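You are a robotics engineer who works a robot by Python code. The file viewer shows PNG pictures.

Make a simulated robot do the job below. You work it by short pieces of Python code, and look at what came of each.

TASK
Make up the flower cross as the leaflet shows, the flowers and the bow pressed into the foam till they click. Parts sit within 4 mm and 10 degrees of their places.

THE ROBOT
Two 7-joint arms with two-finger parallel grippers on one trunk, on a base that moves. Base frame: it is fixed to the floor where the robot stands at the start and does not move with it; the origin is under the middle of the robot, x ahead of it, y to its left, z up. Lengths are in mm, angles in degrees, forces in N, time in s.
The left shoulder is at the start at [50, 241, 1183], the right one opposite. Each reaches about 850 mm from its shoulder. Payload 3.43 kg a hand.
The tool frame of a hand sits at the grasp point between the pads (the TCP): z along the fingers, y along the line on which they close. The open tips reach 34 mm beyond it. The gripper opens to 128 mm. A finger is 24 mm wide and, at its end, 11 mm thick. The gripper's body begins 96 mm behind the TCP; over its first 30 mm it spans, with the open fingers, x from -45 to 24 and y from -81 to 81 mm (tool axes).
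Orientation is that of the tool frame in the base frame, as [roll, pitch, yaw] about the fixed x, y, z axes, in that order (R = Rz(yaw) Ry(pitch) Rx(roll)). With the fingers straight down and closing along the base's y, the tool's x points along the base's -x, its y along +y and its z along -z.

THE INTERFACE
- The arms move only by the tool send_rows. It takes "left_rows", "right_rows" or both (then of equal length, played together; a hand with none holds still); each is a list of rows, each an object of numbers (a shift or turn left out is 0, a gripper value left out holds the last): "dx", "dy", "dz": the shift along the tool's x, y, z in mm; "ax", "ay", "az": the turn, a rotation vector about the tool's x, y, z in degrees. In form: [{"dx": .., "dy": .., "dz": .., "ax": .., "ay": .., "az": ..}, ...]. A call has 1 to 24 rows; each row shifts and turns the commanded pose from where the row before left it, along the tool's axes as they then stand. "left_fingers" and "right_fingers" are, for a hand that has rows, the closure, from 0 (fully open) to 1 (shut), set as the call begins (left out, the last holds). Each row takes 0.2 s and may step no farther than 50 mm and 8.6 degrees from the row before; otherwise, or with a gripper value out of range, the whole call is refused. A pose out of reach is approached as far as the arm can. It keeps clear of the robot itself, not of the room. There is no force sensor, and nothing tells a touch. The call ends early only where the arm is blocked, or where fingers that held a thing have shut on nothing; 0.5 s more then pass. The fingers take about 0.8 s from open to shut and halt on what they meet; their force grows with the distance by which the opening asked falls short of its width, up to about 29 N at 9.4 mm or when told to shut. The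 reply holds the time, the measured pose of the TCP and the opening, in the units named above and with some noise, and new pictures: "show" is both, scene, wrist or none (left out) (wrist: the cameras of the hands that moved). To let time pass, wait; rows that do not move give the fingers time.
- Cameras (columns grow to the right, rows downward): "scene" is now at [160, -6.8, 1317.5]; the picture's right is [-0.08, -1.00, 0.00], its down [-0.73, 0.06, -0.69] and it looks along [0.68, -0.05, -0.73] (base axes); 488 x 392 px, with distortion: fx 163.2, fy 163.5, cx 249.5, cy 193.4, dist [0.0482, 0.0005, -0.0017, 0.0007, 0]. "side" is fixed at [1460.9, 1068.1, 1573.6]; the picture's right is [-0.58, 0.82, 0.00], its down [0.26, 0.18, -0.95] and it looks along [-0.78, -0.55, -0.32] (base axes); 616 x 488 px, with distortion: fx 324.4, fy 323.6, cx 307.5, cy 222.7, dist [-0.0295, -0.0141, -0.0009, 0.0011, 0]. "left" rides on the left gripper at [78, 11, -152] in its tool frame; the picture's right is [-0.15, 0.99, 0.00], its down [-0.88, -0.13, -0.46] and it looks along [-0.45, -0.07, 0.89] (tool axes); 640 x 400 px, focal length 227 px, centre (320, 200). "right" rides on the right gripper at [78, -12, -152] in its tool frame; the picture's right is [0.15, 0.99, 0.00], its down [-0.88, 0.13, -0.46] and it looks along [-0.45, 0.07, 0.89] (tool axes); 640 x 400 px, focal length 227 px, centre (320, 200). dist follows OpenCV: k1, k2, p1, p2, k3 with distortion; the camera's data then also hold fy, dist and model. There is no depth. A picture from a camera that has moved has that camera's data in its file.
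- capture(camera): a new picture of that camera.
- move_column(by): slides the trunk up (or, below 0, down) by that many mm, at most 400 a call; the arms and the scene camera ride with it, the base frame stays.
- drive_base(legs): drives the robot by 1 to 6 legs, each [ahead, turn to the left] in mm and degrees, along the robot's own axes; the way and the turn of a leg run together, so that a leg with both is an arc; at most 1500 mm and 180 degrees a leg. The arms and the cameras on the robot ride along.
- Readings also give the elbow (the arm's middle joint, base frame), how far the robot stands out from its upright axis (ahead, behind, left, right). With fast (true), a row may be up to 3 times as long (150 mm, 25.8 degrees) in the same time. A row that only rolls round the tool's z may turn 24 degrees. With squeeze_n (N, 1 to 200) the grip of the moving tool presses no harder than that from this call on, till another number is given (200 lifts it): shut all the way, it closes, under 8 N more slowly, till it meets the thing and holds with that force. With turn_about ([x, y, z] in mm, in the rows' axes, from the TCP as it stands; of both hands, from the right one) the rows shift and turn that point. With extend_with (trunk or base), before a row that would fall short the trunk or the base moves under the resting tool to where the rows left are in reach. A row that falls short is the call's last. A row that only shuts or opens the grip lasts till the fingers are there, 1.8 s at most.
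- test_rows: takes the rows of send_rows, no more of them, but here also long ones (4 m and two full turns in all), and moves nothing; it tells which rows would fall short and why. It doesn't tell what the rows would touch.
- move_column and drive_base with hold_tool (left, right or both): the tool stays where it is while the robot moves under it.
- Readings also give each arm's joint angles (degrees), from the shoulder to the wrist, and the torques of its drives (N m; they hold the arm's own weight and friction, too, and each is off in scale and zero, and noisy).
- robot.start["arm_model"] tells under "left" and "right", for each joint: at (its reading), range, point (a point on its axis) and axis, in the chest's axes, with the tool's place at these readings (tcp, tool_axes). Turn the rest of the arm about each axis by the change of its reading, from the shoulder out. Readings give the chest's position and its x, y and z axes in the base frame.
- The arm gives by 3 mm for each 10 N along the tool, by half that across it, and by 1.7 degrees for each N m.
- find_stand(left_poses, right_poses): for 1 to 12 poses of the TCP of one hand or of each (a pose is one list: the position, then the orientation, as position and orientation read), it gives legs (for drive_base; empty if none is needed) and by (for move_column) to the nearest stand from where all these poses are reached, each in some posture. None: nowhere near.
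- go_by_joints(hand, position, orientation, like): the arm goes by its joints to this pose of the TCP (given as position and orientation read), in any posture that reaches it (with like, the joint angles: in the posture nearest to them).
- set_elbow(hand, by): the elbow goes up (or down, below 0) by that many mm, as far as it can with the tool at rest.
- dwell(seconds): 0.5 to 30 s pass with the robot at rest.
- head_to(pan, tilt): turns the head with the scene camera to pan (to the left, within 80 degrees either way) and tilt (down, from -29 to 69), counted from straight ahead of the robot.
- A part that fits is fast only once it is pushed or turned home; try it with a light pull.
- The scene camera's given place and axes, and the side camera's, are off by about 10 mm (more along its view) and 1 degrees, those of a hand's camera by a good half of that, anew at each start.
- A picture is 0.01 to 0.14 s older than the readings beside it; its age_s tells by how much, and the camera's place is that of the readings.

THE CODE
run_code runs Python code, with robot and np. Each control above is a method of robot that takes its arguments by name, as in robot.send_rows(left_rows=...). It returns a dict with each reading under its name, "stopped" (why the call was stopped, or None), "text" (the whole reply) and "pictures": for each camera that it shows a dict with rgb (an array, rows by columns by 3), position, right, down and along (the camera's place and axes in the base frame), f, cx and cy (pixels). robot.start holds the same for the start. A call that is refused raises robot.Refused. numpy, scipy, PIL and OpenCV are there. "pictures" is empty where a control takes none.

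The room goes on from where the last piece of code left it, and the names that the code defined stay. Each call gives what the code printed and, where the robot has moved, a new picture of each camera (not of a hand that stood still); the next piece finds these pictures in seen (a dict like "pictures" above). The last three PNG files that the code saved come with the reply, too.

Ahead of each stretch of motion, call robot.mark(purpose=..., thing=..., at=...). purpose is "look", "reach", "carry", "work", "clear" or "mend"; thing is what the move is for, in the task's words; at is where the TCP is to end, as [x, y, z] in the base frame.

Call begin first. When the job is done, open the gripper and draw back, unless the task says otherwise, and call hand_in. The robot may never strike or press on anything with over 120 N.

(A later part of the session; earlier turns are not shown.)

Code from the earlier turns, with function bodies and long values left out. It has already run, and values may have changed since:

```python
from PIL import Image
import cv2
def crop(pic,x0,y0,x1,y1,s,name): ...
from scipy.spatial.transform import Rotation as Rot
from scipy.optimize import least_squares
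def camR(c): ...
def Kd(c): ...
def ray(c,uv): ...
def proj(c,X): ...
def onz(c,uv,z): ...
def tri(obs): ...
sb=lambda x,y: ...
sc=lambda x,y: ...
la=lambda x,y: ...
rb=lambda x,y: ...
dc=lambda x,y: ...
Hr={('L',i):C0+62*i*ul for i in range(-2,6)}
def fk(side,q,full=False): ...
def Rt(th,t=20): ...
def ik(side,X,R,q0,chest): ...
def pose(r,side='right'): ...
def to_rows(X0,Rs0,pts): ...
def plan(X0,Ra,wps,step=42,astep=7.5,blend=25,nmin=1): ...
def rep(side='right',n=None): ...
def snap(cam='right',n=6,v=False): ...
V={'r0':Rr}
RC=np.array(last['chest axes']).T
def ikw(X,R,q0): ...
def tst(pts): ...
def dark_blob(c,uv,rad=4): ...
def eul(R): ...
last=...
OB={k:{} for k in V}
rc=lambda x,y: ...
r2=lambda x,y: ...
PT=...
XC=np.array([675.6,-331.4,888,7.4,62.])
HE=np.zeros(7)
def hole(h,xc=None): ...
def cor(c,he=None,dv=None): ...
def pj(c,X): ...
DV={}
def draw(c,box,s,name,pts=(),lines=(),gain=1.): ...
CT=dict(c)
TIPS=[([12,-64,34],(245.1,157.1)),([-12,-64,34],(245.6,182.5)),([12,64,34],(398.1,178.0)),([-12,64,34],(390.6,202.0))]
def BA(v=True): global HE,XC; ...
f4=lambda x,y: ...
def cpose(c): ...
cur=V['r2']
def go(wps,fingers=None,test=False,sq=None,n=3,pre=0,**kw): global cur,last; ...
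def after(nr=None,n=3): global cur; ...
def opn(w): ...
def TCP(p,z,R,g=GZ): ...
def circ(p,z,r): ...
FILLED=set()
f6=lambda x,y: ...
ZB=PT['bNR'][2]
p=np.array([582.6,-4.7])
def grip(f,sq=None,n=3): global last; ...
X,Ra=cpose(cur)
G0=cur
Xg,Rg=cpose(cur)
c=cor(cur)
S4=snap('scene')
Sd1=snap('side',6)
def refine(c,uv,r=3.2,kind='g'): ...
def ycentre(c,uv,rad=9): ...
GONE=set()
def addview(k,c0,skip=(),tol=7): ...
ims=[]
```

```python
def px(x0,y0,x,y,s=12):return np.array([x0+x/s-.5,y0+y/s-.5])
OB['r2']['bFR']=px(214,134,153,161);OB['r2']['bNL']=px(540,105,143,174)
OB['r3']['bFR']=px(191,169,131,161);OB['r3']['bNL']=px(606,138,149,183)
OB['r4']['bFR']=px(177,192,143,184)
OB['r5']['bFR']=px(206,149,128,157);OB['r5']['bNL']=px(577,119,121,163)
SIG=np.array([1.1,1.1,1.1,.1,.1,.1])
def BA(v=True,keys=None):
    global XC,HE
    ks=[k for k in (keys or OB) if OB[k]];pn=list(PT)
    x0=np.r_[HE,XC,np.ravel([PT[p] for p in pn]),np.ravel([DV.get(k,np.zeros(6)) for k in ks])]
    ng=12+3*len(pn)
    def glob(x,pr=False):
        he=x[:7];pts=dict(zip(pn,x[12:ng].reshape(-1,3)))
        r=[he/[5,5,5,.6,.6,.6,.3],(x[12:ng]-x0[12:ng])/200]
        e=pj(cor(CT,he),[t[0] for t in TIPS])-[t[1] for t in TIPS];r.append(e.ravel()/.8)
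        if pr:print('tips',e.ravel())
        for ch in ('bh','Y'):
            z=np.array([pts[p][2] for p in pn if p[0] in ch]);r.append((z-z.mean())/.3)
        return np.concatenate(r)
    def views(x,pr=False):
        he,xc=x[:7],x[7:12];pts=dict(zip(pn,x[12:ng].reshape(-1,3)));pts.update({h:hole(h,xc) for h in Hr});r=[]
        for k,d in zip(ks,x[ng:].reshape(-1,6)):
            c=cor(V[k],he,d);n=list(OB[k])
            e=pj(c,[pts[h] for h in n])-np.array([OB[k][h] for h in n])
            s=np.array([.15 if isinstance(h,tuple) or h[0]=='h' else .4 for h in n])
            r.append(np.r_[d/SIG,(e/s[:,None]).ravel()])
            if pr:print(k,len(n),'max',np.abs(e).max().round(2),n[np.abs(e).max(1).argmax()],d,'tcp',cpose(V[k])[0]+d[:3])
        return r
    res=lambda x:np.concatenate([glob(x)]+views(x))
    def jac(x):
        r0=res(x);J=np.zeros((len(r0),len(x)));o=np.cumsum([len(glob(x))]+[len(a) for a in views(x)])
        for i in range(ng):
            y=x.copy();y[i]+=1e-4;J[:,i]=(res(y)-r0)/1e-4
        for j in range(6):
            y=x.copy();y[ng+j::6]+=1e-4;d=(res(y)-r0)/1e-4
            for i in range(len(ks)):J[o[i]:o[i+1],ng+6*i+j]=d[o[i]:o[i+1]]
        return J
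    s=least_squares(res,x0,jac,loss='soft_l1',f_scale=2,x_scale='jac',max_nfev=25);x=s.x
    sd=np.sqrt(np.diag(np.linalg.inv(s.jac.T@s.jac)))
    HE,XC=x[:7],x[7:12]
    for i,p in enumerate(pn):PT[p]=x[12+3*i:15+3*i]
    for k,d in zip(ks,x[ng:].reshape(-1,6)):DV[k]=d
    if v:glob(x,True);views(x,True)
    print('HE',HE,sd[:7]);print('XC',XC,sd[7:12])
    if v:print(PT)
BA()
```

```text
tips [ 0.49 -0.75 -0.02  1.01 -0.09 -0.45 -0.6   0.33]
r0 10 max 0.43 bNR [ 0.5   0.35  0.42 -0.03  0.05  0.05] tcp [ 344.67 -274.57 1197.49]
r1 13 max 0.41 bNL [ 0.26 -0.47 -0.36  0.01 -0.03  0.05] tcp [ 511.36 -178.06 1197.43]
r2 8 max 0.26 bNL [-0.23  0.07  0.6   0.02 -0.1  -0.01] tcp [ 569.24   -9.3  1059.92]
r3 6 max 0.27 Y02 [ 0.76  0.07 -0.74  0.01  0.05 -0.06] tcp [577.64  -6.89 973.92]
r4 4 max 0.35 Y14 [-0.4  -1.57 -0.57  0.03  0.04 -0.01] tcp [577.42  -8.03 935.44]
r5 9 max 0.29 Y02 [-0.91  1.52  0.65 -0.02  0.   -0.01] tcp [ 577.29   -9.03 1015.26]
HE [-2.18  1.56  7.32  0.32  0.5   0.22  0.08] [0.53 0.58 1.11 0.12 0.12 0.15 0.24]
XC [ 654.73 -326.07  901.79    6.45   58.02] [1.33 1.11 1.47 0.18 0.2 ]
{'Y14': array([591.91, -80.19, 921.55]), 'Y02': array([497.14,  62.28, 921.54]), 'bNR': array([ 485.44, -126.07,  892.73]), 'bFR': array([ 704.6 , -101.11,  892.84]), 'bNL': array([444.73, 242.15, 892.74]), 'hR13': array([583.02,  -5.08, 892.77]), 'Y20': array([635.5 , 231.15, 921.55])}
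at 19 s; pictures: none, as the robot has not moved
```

```python
def comp(C,A,B):
    return C[0]+C[1]@A[1].T@(B[0]-A[0]),C[1]@A[1].T@B[1]
R=Rt(22);CM={}
CM['r2']=(np.array([570,-10,1060.]),R)
CM['r3']=comp(CM['r2'],cpose(V['r2']),(TCP([585.3,-4.],889.34+64,R),R))
CM['r4']=comp(CM['r3'],cpose(V['r3']),(TCP([582.6,-4.7],ZB+24,R),R))
CM['r5']=comp(CM['r4'],(Xg,Rg),(Xg+[0,0,80],Rg))
CMD=CM['r5'];print(CMD[0],eul(CMD[1]))
def setpose(c,X,R):
    d=dict(c);d['position']=X+R@CT['position'];d['right'],d['down'],d['along']=(R@camR(CT)).T;return d
def fuse(c,r,C,w=.55):
    a=cpose(c);b=pose(r) if r else a
    return setpose(c,w*C[0]+(1-w)/2*(a[0]+b[0]),Rot.from_matrix([C[1],a[1],b[1]]).mean([w*.7,(1-w)/2,(1-w)/2]).as_matrix())
for k in CM:V[k]=fuse(V[k],None,CM[k],.65)
SIG=np.array([.6,.6,.6,.08,.08,.08]);BA()
def rv(R):return np.degrees(Rot.from_matrix(R).as_rotvec())
def send(pts,fingers=None,sq=None,n=3,free=True,pre=0):
    global last,CMD,cur,raw
    rows=[dict(dx=0)]*pre+to_rows(*CMD,pts);a={'right_rows':rows}
    if fingers is not None:a['right_fingers']=fingers
    if sq:a['squeeze_n']=sq
    last=robot.send_rows(**a);CMD=pts[-1]
    raw=snap(n=n);cur=fuse(raw,last,CMD,.55 if free else 1e-6)
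    X,R=pose(last)
    print('t',last['time'],'rows',len(rows),'cmd',CMD[0],'read-cmd',X-CMD[0],cpose(raw)[0]-CMD[0],rv(R@CMD[1].T),'w',last['right_gripper_width'],'tau',last['right_joint torques'])
    if last['stopped']:
        print(last['text']);raise RuntimeError('stopped')
def go(wps,fingers=None,sq=None,n=3,free=True,pre=0,check=True,**kw):
    pts=plan(*CMD,wps,**kw)
    if check and len(pts)>4:
        t=robot.test_rows(right_rows=to_rows(*CMD,pts))['text']
        if 'every row' not in t:raise RuntimeError(t)
    send(pts,fingers,sq,n,free,pre)
def grip(f,sq=None,free=True):send([CMD],f,sq,free=free)
def vpose(k):
    c=V[k];X,R=cpose(c);d=DV[k];Rc=camR(cor(c));dR=Rc@cv2.Rodrigues(np.radians(d[3:]))[0]@Rc.T;o=cor(c)['position']
    return o+d[:3]+dR@(X-o),dR@R
X4,R4=vpose('r4');Bt=R4.T@(PT['hR13']-X4);print('collar in tool',Bt)
PL=23
R=Rt(0);H=hole(('L',0))
X=H+[0,0,PL+18]-R@Bt
go([(np.r_[X[:2],CMD[0][2]]+[-10,40,0],R),(X,R)],n=5)
print(addview('r6',cur));BA()
c=cor(cur,dv=DV['r6']);X6,R6=vpose('r6');print('collar - hole',X6+R6@Bt-hole(('L',0)))
draw(cur,(260,100,390,230),7,'a.png',[pj(c,hole(('L',0))+[0,0,d]) for d in (0,10,20)],gain=1.4)
```

```text
[ 577.69   -7.97 1015.84] [-179.90126959382465, 19.881836198304853, -157.81989729977562]
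tips [ 0.55 -0.61  0.07  1.08 -0.25 -0.5  -0.72  0.24]
r0 10 max 0.45 bNR [ 0.28  0.32  0.28 -0.06  0.08  0.02] tcp [ 344.46 -274.6  1197.35]
r1 13 max 0.39 bNR [ 0.19 -0.37 -0.18  0.01 -0.03  0.  ] tcp [ 511.3  -177.95 1197.62]
r2 8 max 0.36 bNL [-0.23  0.19  0.45  0.02 -0.06 -0.05] tcp [ 569.59   -9.59 1060.21]
r3 6 max 0.23 Y02 [-0.05  0.29 -0.5   0.01  0.07 -0.03] tcp [578.14  -6.97 974.19]
r4 4 max 0.33 Y14 [ 0.04 -0.49 -0.22  0.02  0.01  0.03] tcp [577.71  -8.   935.69]
r5 9 max 0.25 Y02 [-0.24  0.03  0.16  0.   -0.05  0.03] tcp [ 577.63   -8.85 1015.57]
HE [-1.94  1.39  6.99  0.27  0.44  0.26  0.07] [0.47 0.55 1.08 0.11 0.09 0.13 0.22]
XC [ 654.83 -326.17  902.39    6.43   58.05] [1.04 0.89 1.21 0.15 0.15]
{'Y14': array([592.11, -80.28, 921.99]), 'Y02': array([497.29,  62.2 , 921.96]), 'bNR': array([ 485.57, -126.1 ,  893.24]), 'bFR': array([ 704.84, -101.21,  893.35]), 'bNL': array([444.94, 241.92, 893.25]), 'hR13': array([583.15,  -5.15, 893.28]), 'Y20': array([635.65, 231.05, 921.99])}
collar in tool [ 8.64  0.63 41.94]
t 21.4 rows 11 cmd [ 648.61 -326.8   985.75] read-cmd [ 0.19 -0.5  -0.65] [-0.01  1.43  0.34] [-0.09 -0.2  -0.03] w 46.8 tau [6.21, -0.18, 6.9, 0.35, -0.41, 0.06, -0.01]
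{('L', -2): [-0.5, -0.1], ('L', -1): [-0.4, -0.0], ('L', 0): [-0.3, -0.1], ('L', 1): [-0.2, -0.2], ('L', 2): [-0.1, -0.2], ('L', 3): [0.1, -0.2], ('L', 4): [0.2, -0.3], ('L', 5): [0.4, -0.4], ('A', -1): [-0.4, -0.0]}
tips [ 0.59 -0.61  0.1   1.07 -0.26 -0.47 -0.73  0.26]
r0 10 max 0.45 bNR [ 0.27  0.23  0.3  -0.05  0.07  0.03] tcp [ 344.44 -274.69 1197.37]
r1 13 max 0.4 bNR [ 0.23 -0.44 -0.18  0.   -0.03  0.01] tcp [ 511.34 -178.03 1197.61]
r2 8 max 0.36 bNL [-0.19  0.2   0.4   0.02 -0.05 -0.04] tcp [ 569.62   -9.58 1060.16]
r3 6 max 0.24 Y02 [-0.05  0.31 -0.6   0.02  0.08 -0.02] tcp [578.14  -6.95 974.09]
r4 4 max 0.34 Y14 [ 0.03 -0.49 -0.34  0.02  0.01  0.03] tcp [577.7   -7.99 935.56]
r5 9 max 0.26 Y02 [-0.21  0.03  0.09  0.01 -0.04  0.04] tcp [ 577.66   -8.84 1015.5 ]
r6 9 max 0.06 ('L', -1) [-0.08  0.12  0.3  -0.   -0.01 -0.04] tcp [ 648.57 -326.48  985.99]
HE [-1.93  1.42  7.04  0.28  0.44  0.25  0.02] [0.41 0.53 1.04 0.1  0.07 0.09 0.18]
XC [ 655.02 -326.45  902.14    6.43   58.1 ] [0.89 0.61 1.08 0.1  0.11]
{'Y14': array([592.2 , -80.31, 921.77]), 'Y02': array([497.27,  62.29, 921.74]), 'bNR': array([ 485.57, -126.21,  893.04]), 'bFR': array([ 704.98, -101.26,  893.15]), 'bNL': array([444.84, 242.04, 893.06]), 'hR13': array([583.18,  -5.13, 893.08]), 'Y20': array([635.68, 231.27, 921.76])}
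collar - hole [-0.17  0.52 41.5 ]
at 21 s; pictures: scene, right, side, a.png
```

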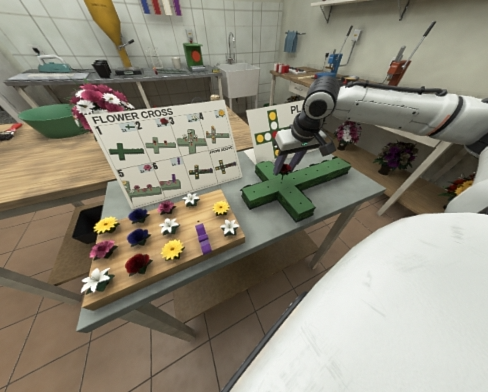

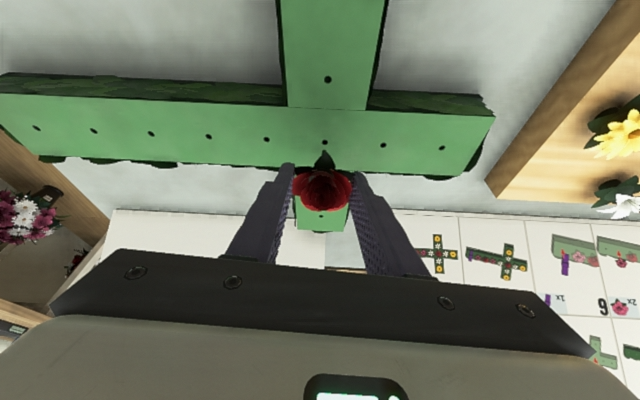

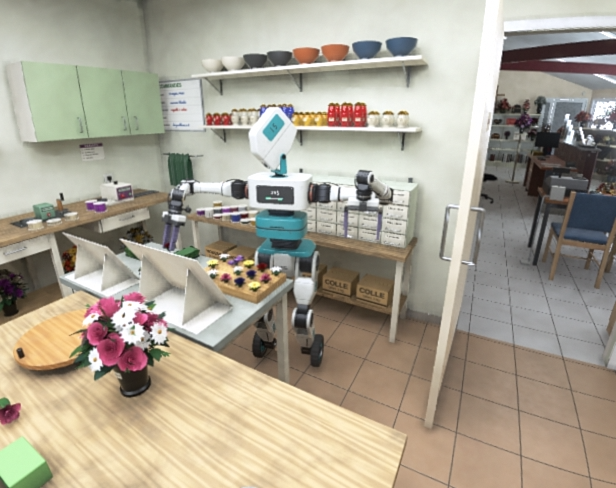

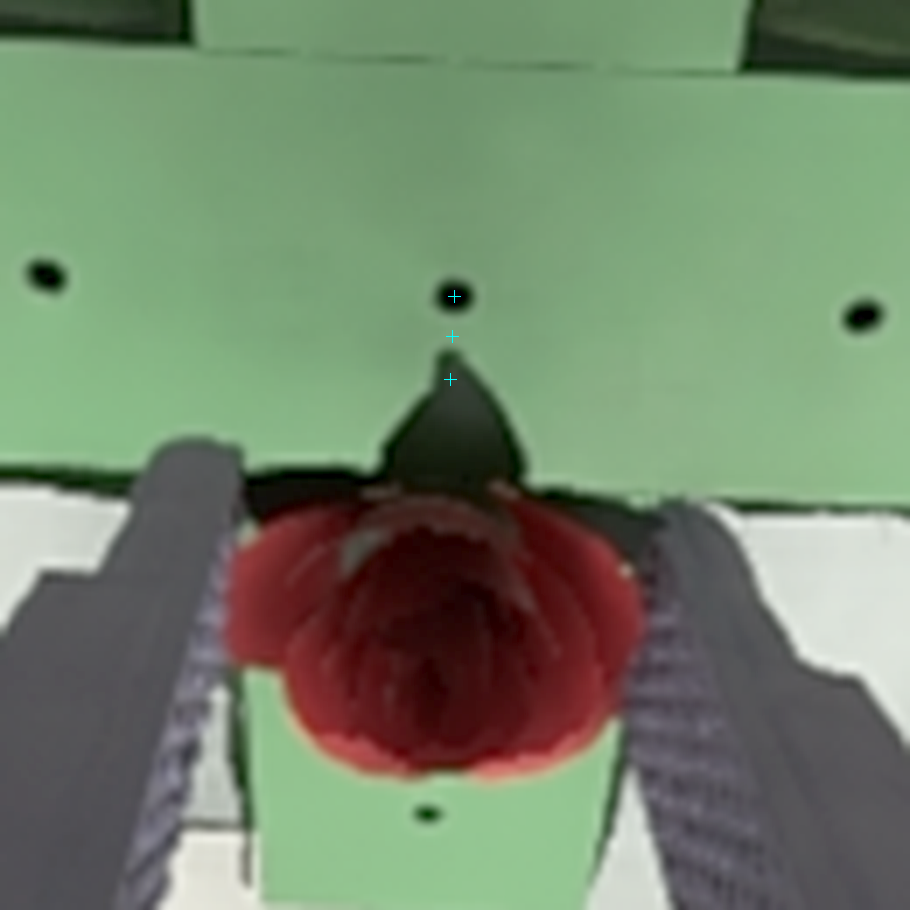

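```python
S5=snap('scene');a=draw(S5,(260,145,310,200),12,None,gain=1.5)
H=hole(('L',0));off=X6+R6@Bt-H;Xs=CMD[0]-off;Rs=CMD[1]
go([(Xs+[0,0,12],Rs)],step=10,free=False)
def locate(c0,sig=(1.2,1.2,1.5,.15,.15,.15),v=True):
    o=addview('tmp',c0);ob=OB.pop('tmp');n=list(ob)
    P3=np.array([hole(h) if isinstance(h,tuple) else PT[h] for h in n]).reshape(-1,3);U=np.array([ob[h] for h in n]).reshape(-1,2)
    s=np.array([.15 if h[0]!='Y' else .45 for h in n]).reshape(-1,1)
    f=lambda d:np.r_[d/np.array(sig),((pj(cor(c0,dv=d),P3)-U)/s).ravel()]
    r=least_squares(f,np.zeros(6),loss='soft_l1',f_scale=2);DV['tmp']=r.x
    X,R=vpose('tmp')
    if v:print('   locate n',len(n),'maxres',np.abs(r.fun).max().round(1),'true-cmd',X-CMD[0],rv(R@CMD[1].T))
    return X,R
X,R=locate(cur);print('collar - hole',X+R@Bt-H)
S5=snap('scene');b=draw(S5,(260,145,310,200),12,None,gain=1.5)
Image.fromarray(np.hstack([a,b])).save('b.png')
Image.fromarray(np.hstack([draw(c,(270,115,380,225),6,None,gain=1.4) for c in (V['r6'],cur)])).save('a.png')
```

```text
t 22.6 rows 4 cmd [ 648.78 -327.32  956.25] read-cmd [ 0.42  0.92 -0.95] [-0.86  1.05 -2.06] [-0.09 -0.2  -0.03] w 46.8 tau [5.73, 0.24, 6.48, 0.19, -0.38, 0.05, -0.01]
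   locate n 8 maxres 1.5 true-cmd [ 0.21  0.43 -1.11] [-0.09 -0.06 -0.01]
collar - hole [ 0.23  0.13 10.65]
at 23 s; pictures: scene, right, side, b.png, a.png
```

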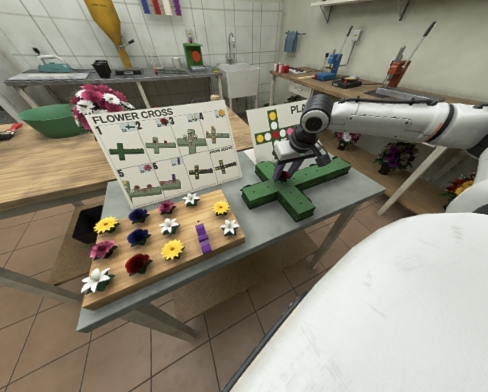

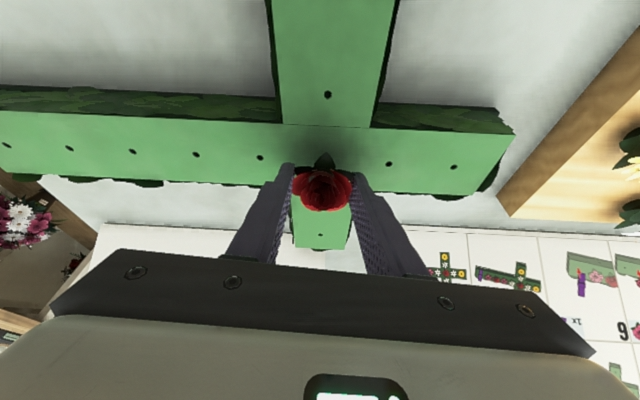

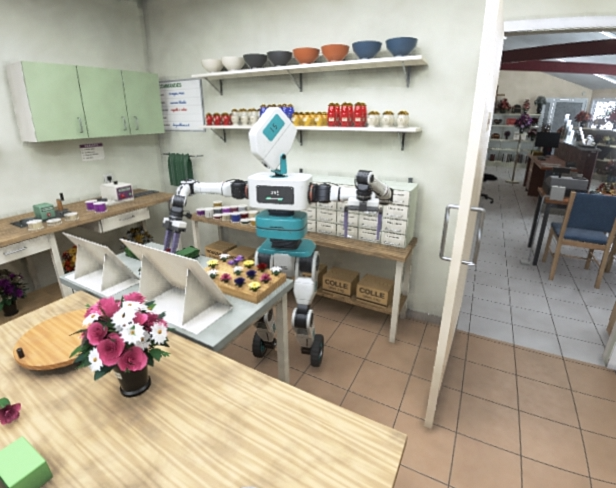

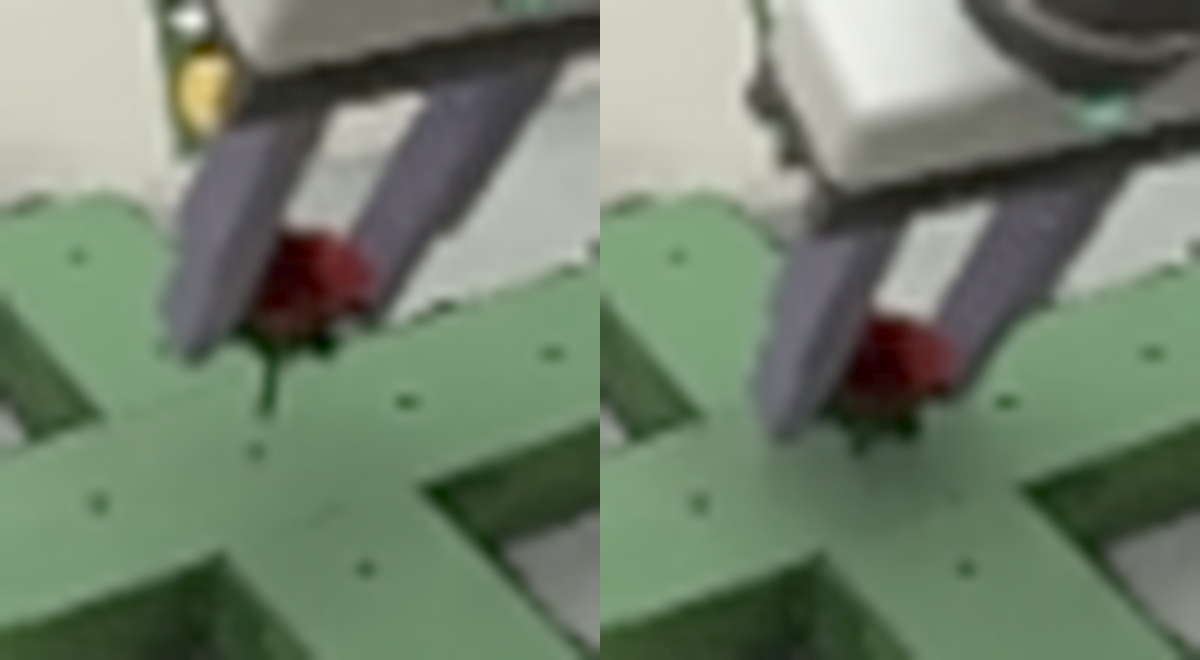

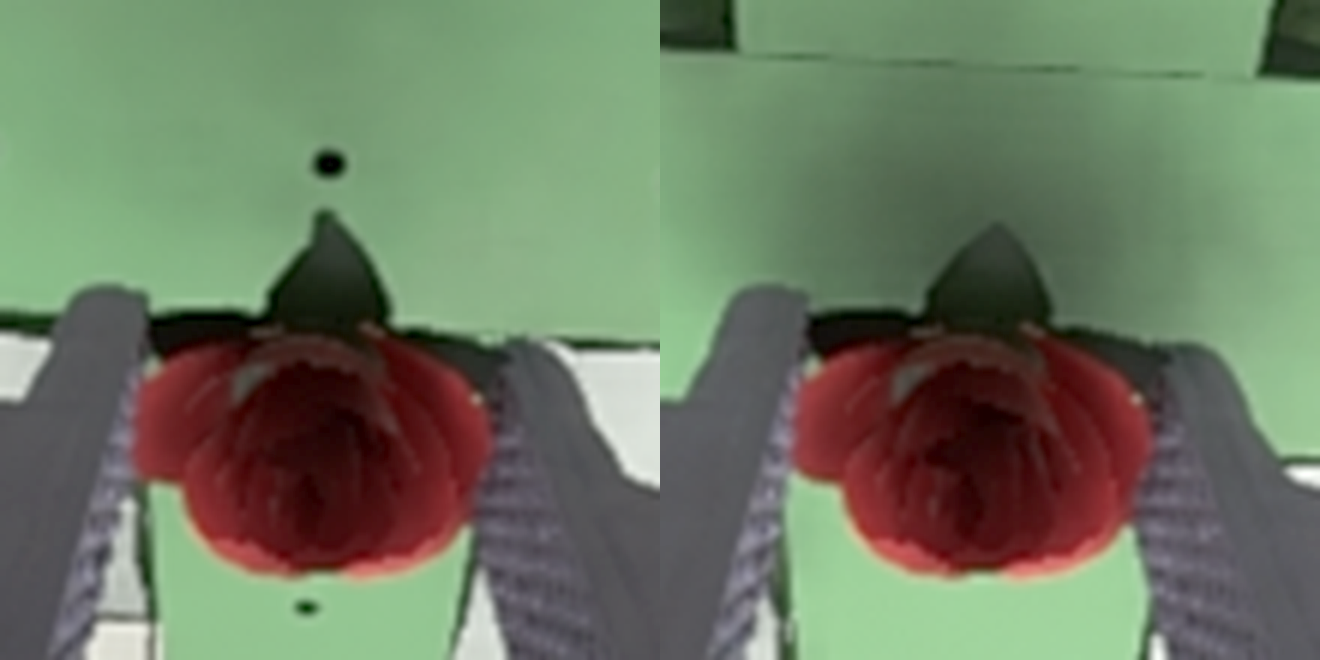

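```python
def force(tau,tau0,q):
    X,RT,p,a=fk('right',q,True);X=X+RT[:,2]*25
    J=np.array([np.cross(a[i],X-p[i])/1000 for i in range(7)])
    return RC@np.linalg.lstsq(J,np.array(tau)-tau0,rcond=None)[0]
tau0=np.array(last['right_joint torques']);c0=cur
robot.mark(purpose='work',thing='press the red flower into the foam till it clicks',at=Xs.round().tolist())
go([(Xs+[0,0,-6],Rs)],step=6,free=False)
X,R=locate(cur);print('collar - hole',X+R@Bt-H,'F',force(last['right_joint torques'],tau0,last['right_joint angles']))
print(last['text'])
Image.fromarray(np.hstack([draw(c,(270,115,380,225),6,None,gain=1.4) for c in (c0,cur)])).save('a.png')
```

```text
t 24.0 rows 6 cmd [ 648.78 -327.32  938.25] read-cmd [-0.18  0.32  6.75] [0.13 1.64 6.37] [-0.09 -0.4  -0.03] w 46.8 tau [1.76, 1.03, 2.92, -0.04, -0.23, -0.03, -0.08]
   locate n 8 maxres 1.6 true-cmd [-0.12  0.75  6.41] [-0.04 -0.23  0.05]
collar - hole [0.03 0.49 0.19] F [ 0.43 -1.36 -9.71]
time: 24.0
left_position: [222.7, 498.6, 1091.5]
left_orientation: [-179.9, 0.0, -158.1]
left_gripper_width: 128.0
left_joint angles: [106.3, 88.4, -78.9, 109.4, -79.8, 115.5, -156.6]
left_joint torques: [5.19, -2.7, 4.3, -1.32, 0.04, -0.01, 0.02]
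left_elbow: [-44.3, 487.7, 1195.3]
right_position: [648.6, -327.0, 945.0]
right_orientation: [-179.9, 20.4, -180.0]
right_gripper_width: 46.8
right_joint angles: [83.9, 90.9, -87.5, 117.8, 72.7, -73.8, 51.6]
right_joint torques: [1.76, 1.03, 2.92, -0.04, -0.23, -0.03, -0.08]
right_elbow: [355.6, -539.1, 1183.1]
right joints allow a turn about the tool's z of: [120.0, -220.0]
trunk travel left (down, up): [-354.0, 47.0]
robot x, y, heading: [89.0, -56.3, 22.1]
stands out: [450.0, 280.0, 609.0, 610.0]
chest position: [87.0, -51.4, 1184.3]
chest axes: [[0.9274, 0.3741, 0.0011], [-0.3741, 0.9274, -0.001], [-0.0014, 0.0005, 1.0]]
head pan, tilt: [-40.1, 45.1]
at 24 s; pictures: scene, right, side, a.png
```

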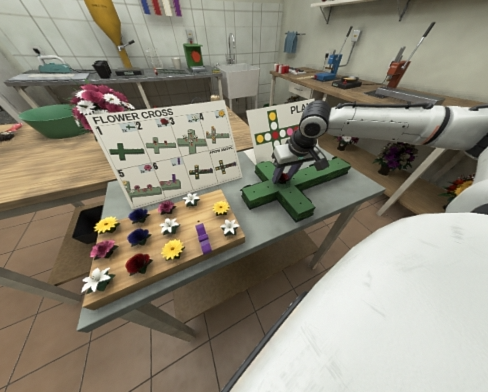

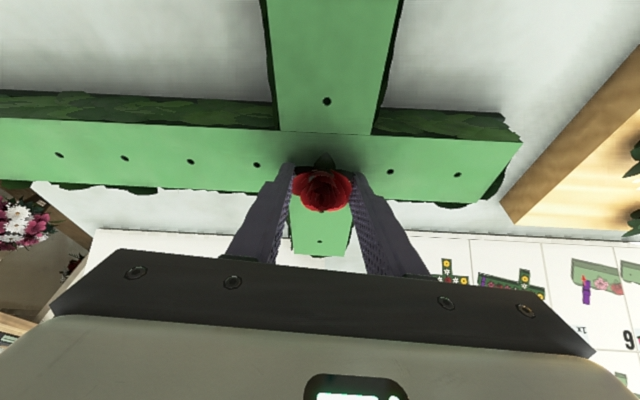

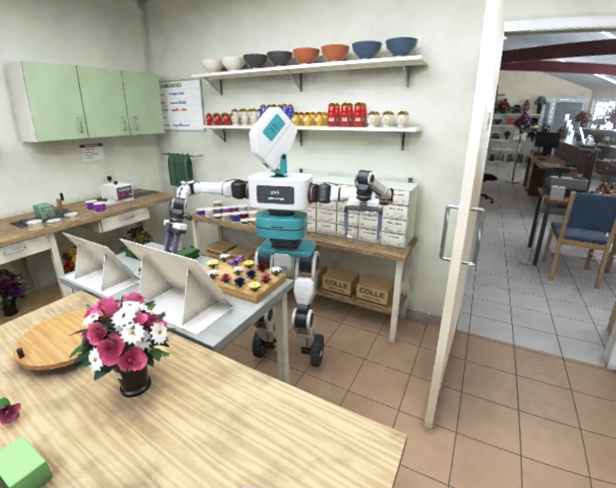

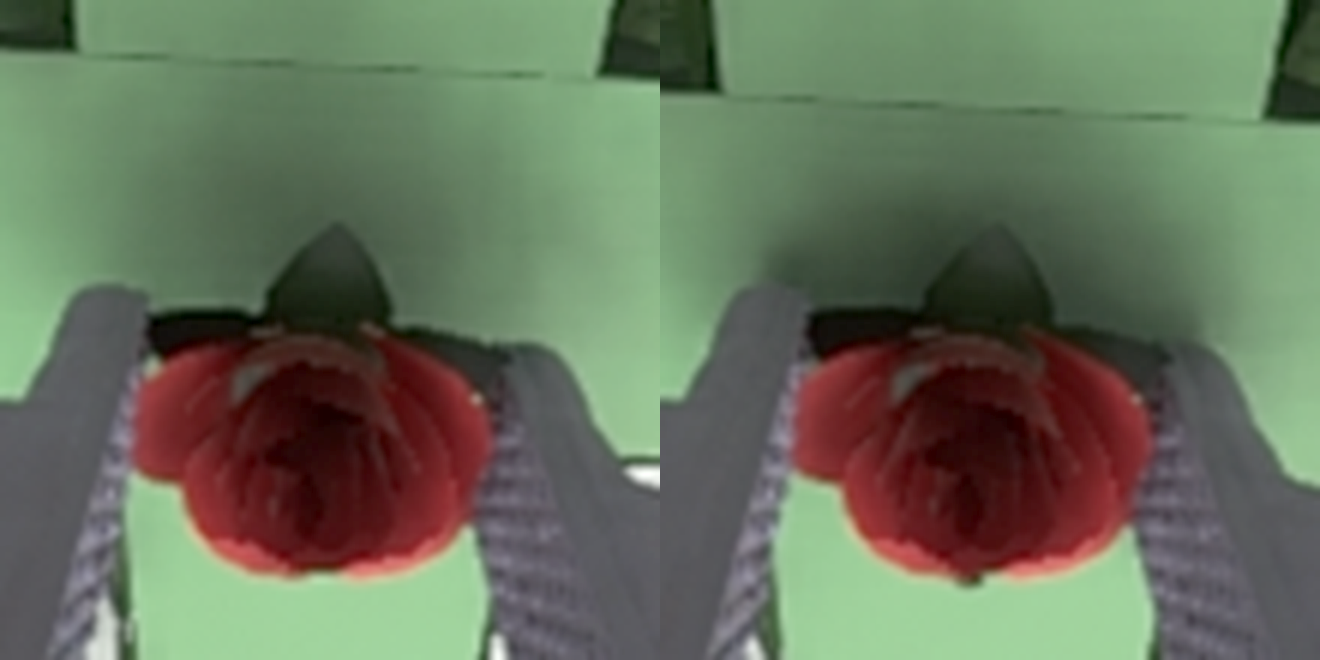

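```python
c0=cur
robot.mark(purpose='work',thing='light pull on the red flower',at=(Xs+[0,0,7]).round().tolist())
go([(Xs+[0,0,7],Rs)],step=5,free=False,fingers=1.0,sq=2.5,pre=1)
X,R=locate(cur);print('collar - hole',X+R@Bt-H,'F',force(last['right_joint torques'],tau0,last['right_joint angles']))
def slip(a,b):
    f=lambda c:cv2.resize(c['rgb'],None,fx=4,fy=4,interpolation=cv2.INTER_CUBIC).astype(np.float32)
    A,B=f(a),f(b);T=A[172*4:208*4,302*4:344*4];W=B[158*4:222*4,294*4:352*4]
    m=cv2.matchTemplate(W,T,cv2.TM_CCOEFF_NORMED);j,i=np.unravel_index(m.argmax(),m.shape)
    return np.array([i/4-8,j/4-14,m.max()])
print('slip px',slip(c0,cur))
Image.fromarray(np.hstack([draw(c,(270,115,380,225),6,None,gain=1.4) for c in (c0,cur)])).save('a.png')
```

```text
t 25.3 rows 5 cmd [ 648.78 -327.32  951.25] read-cmd [ 1.22 -0.68  1.05] [0.74 0.1  1.4 ] [ 0.09 -0.1   0.13] w 47.8 tau [6.3, 1.16, 6.83, 0.72, -0.25, 0.05, -0.04]
   locate n 8 maxres 1.0 true-cmd [1.43 0.27 0.79] [ 0.08 -0.06  0.19]
collar - hole [1.44 0.11 7.55] F [-2.89 -0.87  3.37]
slip px [ 0.   -1.    0.98]
at 25 s; pictures: scene, right, side, a.png
```

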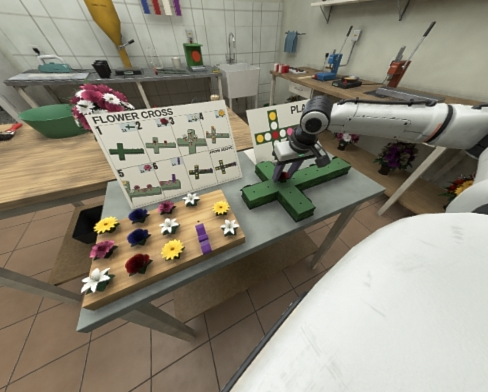

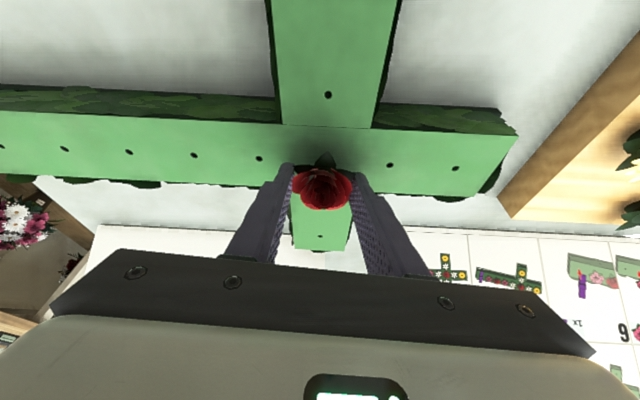

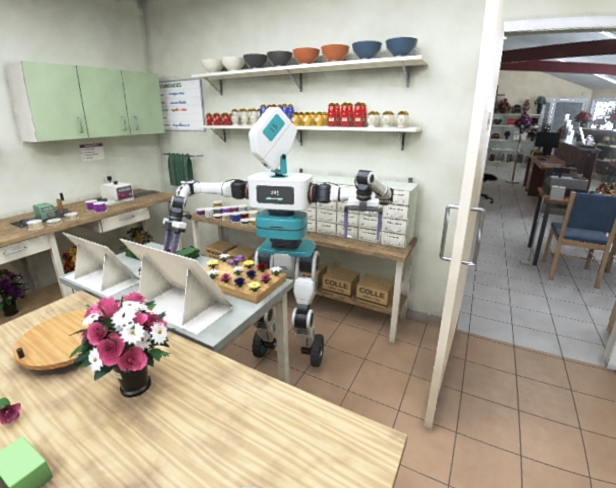

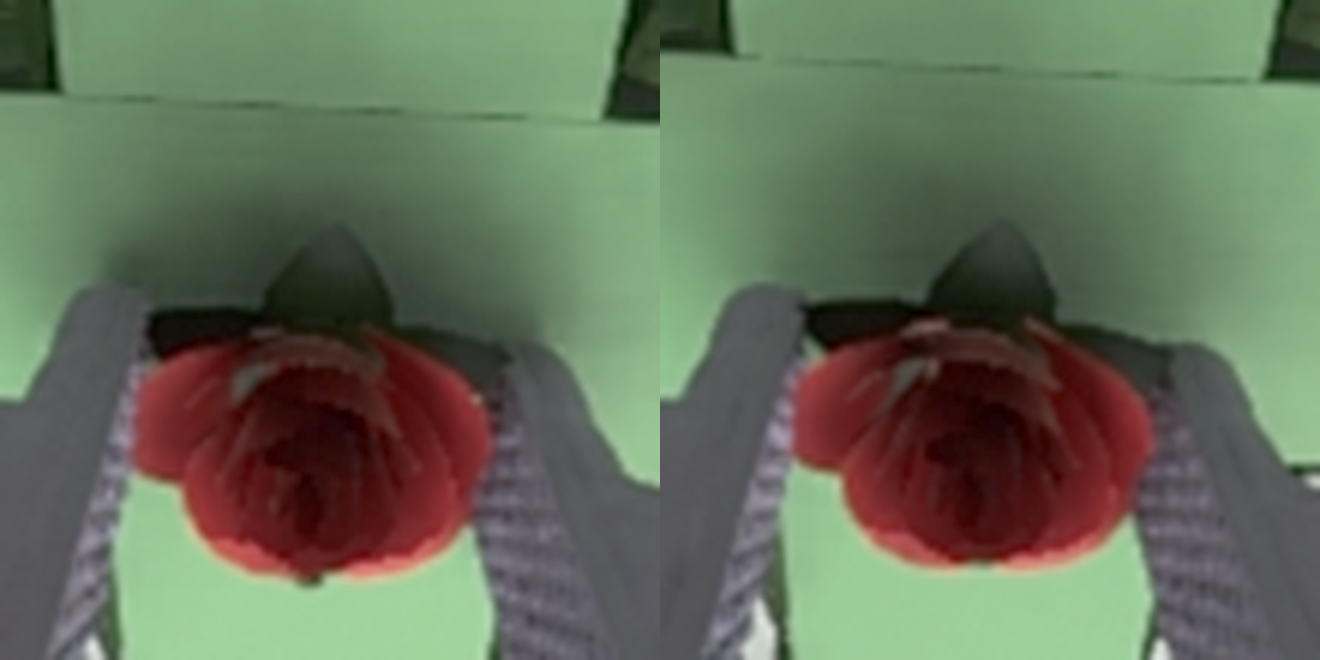

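```python
robot.mark(purpose='work',thing='lift the red flower clear and press it home again',at=Xs.round().tolist())
go([(Xs+[0,0,33],Rs)],step=12,fingers=1.0,sq=200,pre=2,n=5)
X,R=locate(cur);print('collar - hole',X+R@Bt-H)
print('slip px',slip(V['r6'],cur))
S5=snap('scene');draw(S5,(260,145,310,200),12,'b.png',gain=1.5)
c=cor(cur,dv=DV['tmp'])
Image.fromarray(np.hstack([draw(V['r6'],(270,115,380,225),6,None,gain=1.4),draw(cur,(270,115,380,225),6,None,[pj(c,H+[0,0,d]) for d in (0,10)],gain=1.4)])).save('a.png')
```

```text
t 26.7 rows 6 cmd [ 648.78 -327.32  977.25] read-cmd [ 1.72  1.12 -0.35] [0.41 0.54 0.11] [ 0.09 -0.1   0.13] w 46.7 tau [6.08, 0.09, 6.64, 0.05, -0.34, 0.11, -0.07]
   locate n 9 maxres 1.3 true-cmd [ 1.13  0.19 -0.52] [ 0.07 -0.08  0.16]
collar - hole [ 1.16  0.02 32.24]
slip px [ 0.   -1.    0.98]
at 27 s; pictures: scene, right, side, b.png, a.png
```

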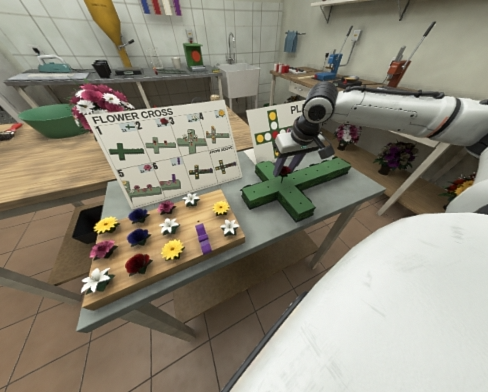

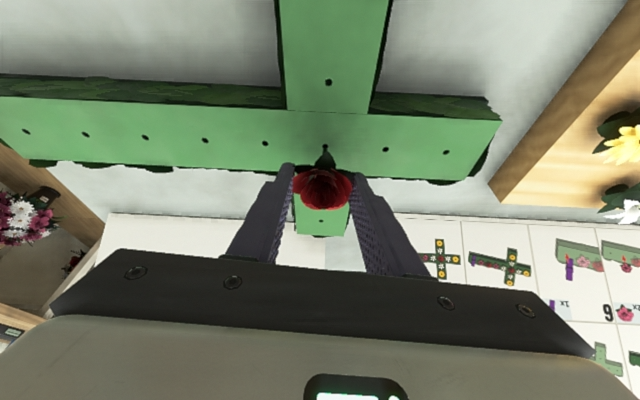

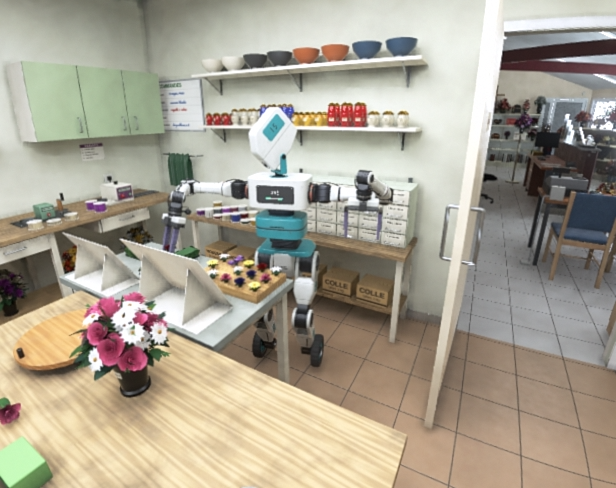

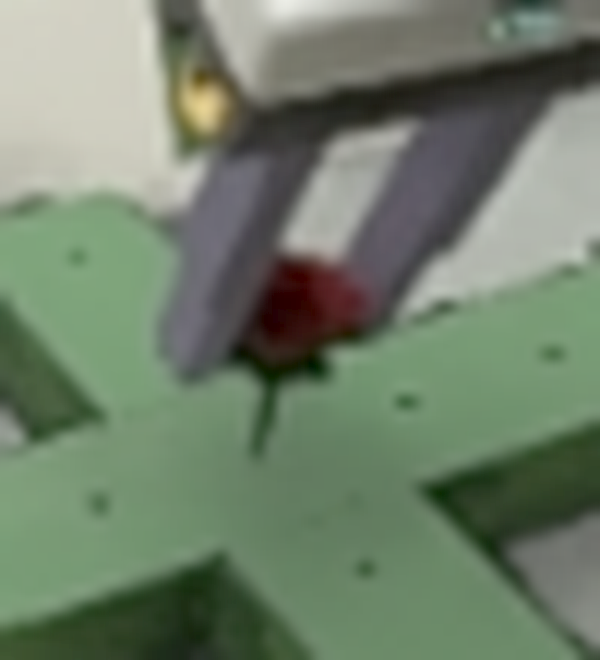

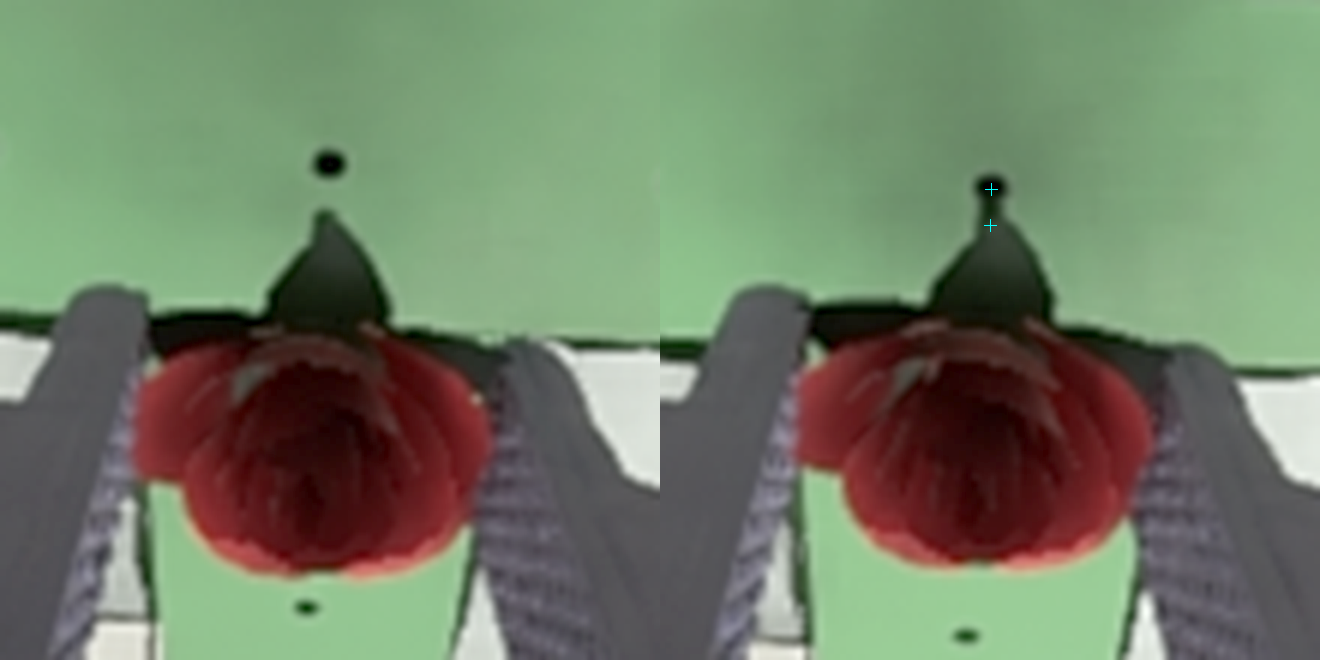

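```python
c0=cur
go([(Xs+[0,0,-12],Rs)],step=9,free=False)
X,R=locate(cur);print('collar - hole',X+R@Bt-H,'F',force(last['right_joint torques'],tau0,last['right_joint angles']))
print('slip px',slip(c0,cur))
Image.fromarray(np.hstack([draw(c,(270,115,380,225),6,None,gain=1.4) for c in (c0,cur)])).save('a.png')
```

```text
t 28.5 rows 8 cmd [ 648.78 -327.32  932.25] read-cmd [ 0.22  0.62 13.55] [ 0.01  0.23 13.17] [-0.09 -1.3   0.26] w 46.7 tau [-2.78, 0.1, -1.68, 0.77, 1.09, -0.42, 0.06]
   locate n 8 maxres 1.8 true-cmd [ 0.19  0.71 12.78] [-0.03 -1.24  0.28]
collar - hole [1.08 0.48 0.68] F [ -1.05   0.17 -21.06]
slip px [0.   0.25 0.99]
at 29 s; pictures: scene, right, side, a.png
```

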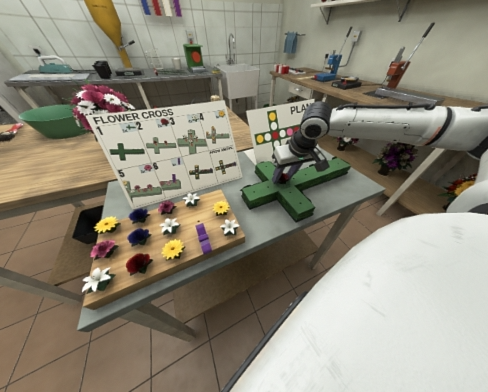

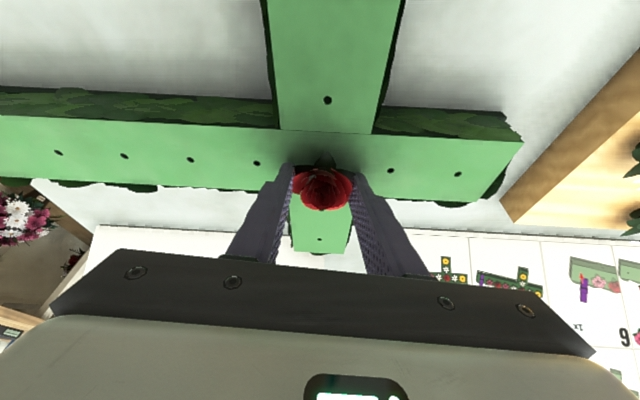

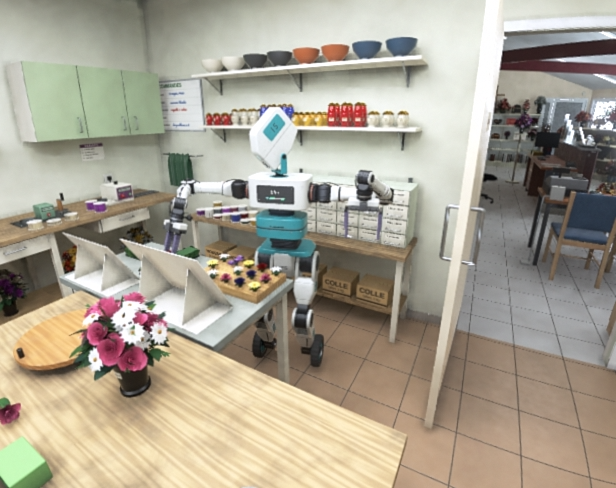

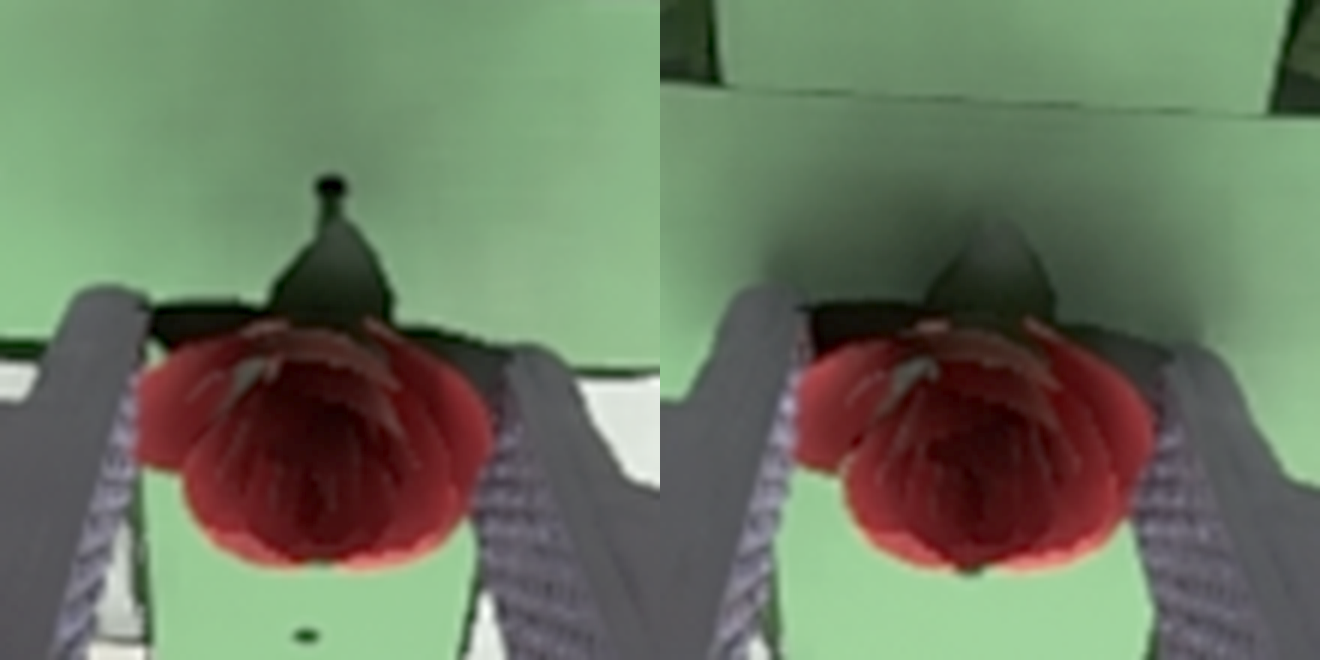

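```python
c0=cur
robot.mark(purpose='work',thing='light pull on the red flower',at=(Xs+[0,0,6]).round().tolist())
go([(Xs+[0,0,-0.5],Rs)],step=9,free=False)
X,R=locate(cur);print('collar - hole',X+R@Bt-H,'F',force(last['right_joint torques'],tau0,last['right_joint angles']))
grip(1.0,sq=1,free=False)
X,R=locate(cur);print('collar - hole',X+R@Bt-H,'slip px',slip(c0,cur));c1=cur
go([(Xs+[0,0,6],Rs)],step=3,free=False)
X,R=locate(cur);print('collar - hole',X+R@Bt-H,'F',force(last['right_joint torques'],tau0,last['right_joint angles']))
print('slip px',slip(c1,cur))
Image.fromarray(np.hstack([draw(c,(270,115,380,225),6,None,gain=1.4) for c in (c1,cur)])).save('a.png')
```

```text
t 29.2 rows 2 cmd [ 648.78 -327.32  943.75] read-cmd [0.32 0.62 2.05] [0.27 2.53 1.3 ] [ 0.19 -0.9   0.37] w 46.4 tau [4.06, 1.34, 4.79, 0.34, 0.33, -0.78, -0.06]
   locate n 8 maxres 0.8 true-cmd [0.34 0.68 1.27] [ 0.11 -0.77  0.36]
collar - hole [0.87 0.57 0.6 ] F [-3.66 -1.82 -1.63]
t 30.2 rows 1 cmd [ 648.78 -327.32  943.75] read-cmd [ 1.02 -0.48  1.25] [-0.38  1.41  0.2 ] [ 0.28 -0.2   0.1 ] w 47.6 tau [4.37, 2.34, 5.41, 0.69, -0.28, -0.39, -0.04]
   locate n 8 maxres 1.6 true-cmd [0.13 0.59 0.57] [ 0.21 -0.21  0.18]
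collar - hole [ 0.26  0.52 -0.16] slip px [0.   1.25 0.98]
t 31.4 rows 4 cmd [ 648.78 -327.32  950.25] read-cmd [0.12 1.02 0.65] [0.67 2.01 0.12] [ 0.09 -0.1   0.23] w 47.6 tau [5.5, 1.52, 6.48, 0.53, -0.32, 0.2, -0.07]
   locate n 8 maxres 1.1 true-cmd [0.25 0.63 0.47] [ 0.09 -0.    0.12]
collar - hole [0.22 0.47 6.23] F [-2.4  -1.42  1.77]
slip px [ 0.   -2.5   0.97]
at 31 s; pictures: scene, right, side, a.png
```

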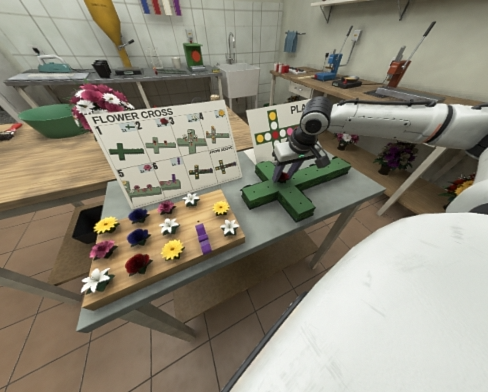

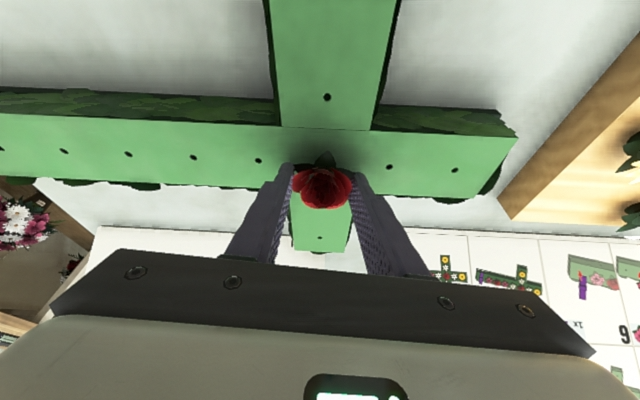

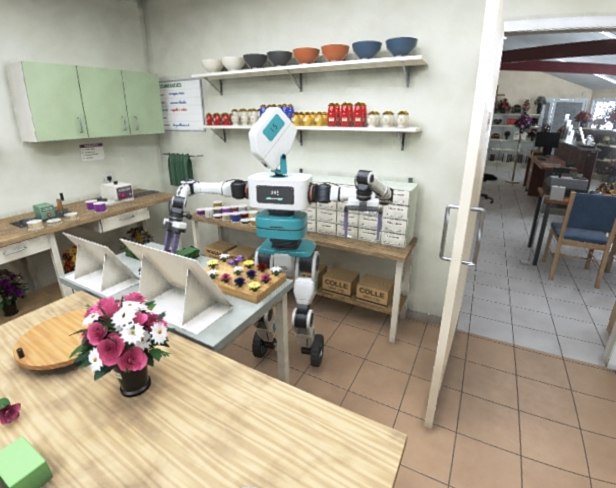

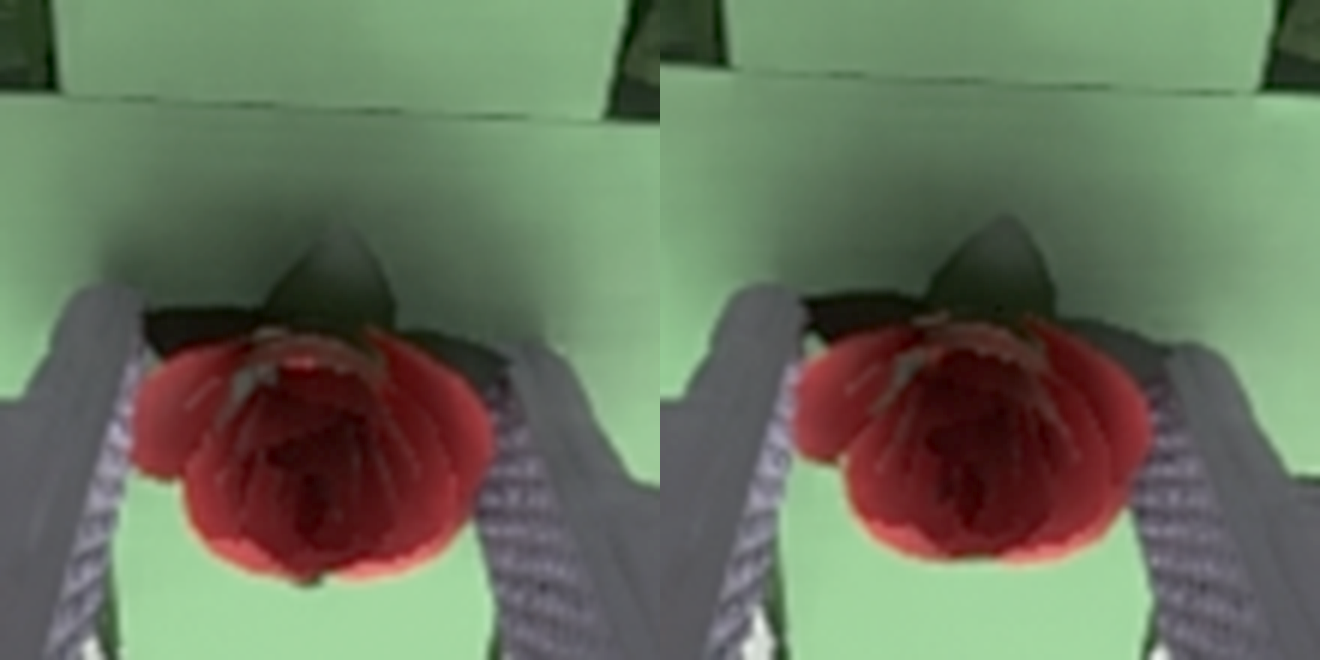

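```python
c2=cur
X1,R1=locate(c1);k1=cor(c1,dv=DV['tmp']);X2,R2=locate(c2);k2=cor(c2,dv=DV['tmp'])
print('expected if it stayed',pj(k2,H+[0,0,28])-pj(k1,H+[0,0,28]))
c3=snap(n=6);print('now vs before',slip(c2,c3),slip(c1,c3))
S6=snap('scene',8);draw(S6,(260,145,310,200),14,'b.png',gain=1.6)
Sd1=snap('side',6);draw(Sd1,(130,215,225,285),12,'c.png',gain=1.3)
```

```text
locate n 8 maxres 1.6 true-cmd [ 0.13  0.59 -5.93] [ 0.21 -0.21  0.18]
   locate n 8 maxres 1.1 true-cmd [0.25 0.63 0.47] [ 0.09 -0.    0.12]
expected if it stayed [ 0.28 -5.61]
now vs before [0. 0. 1.] [ 0.   -2.5   0.97]
at 31 s; pictures: b.png, c.png
```

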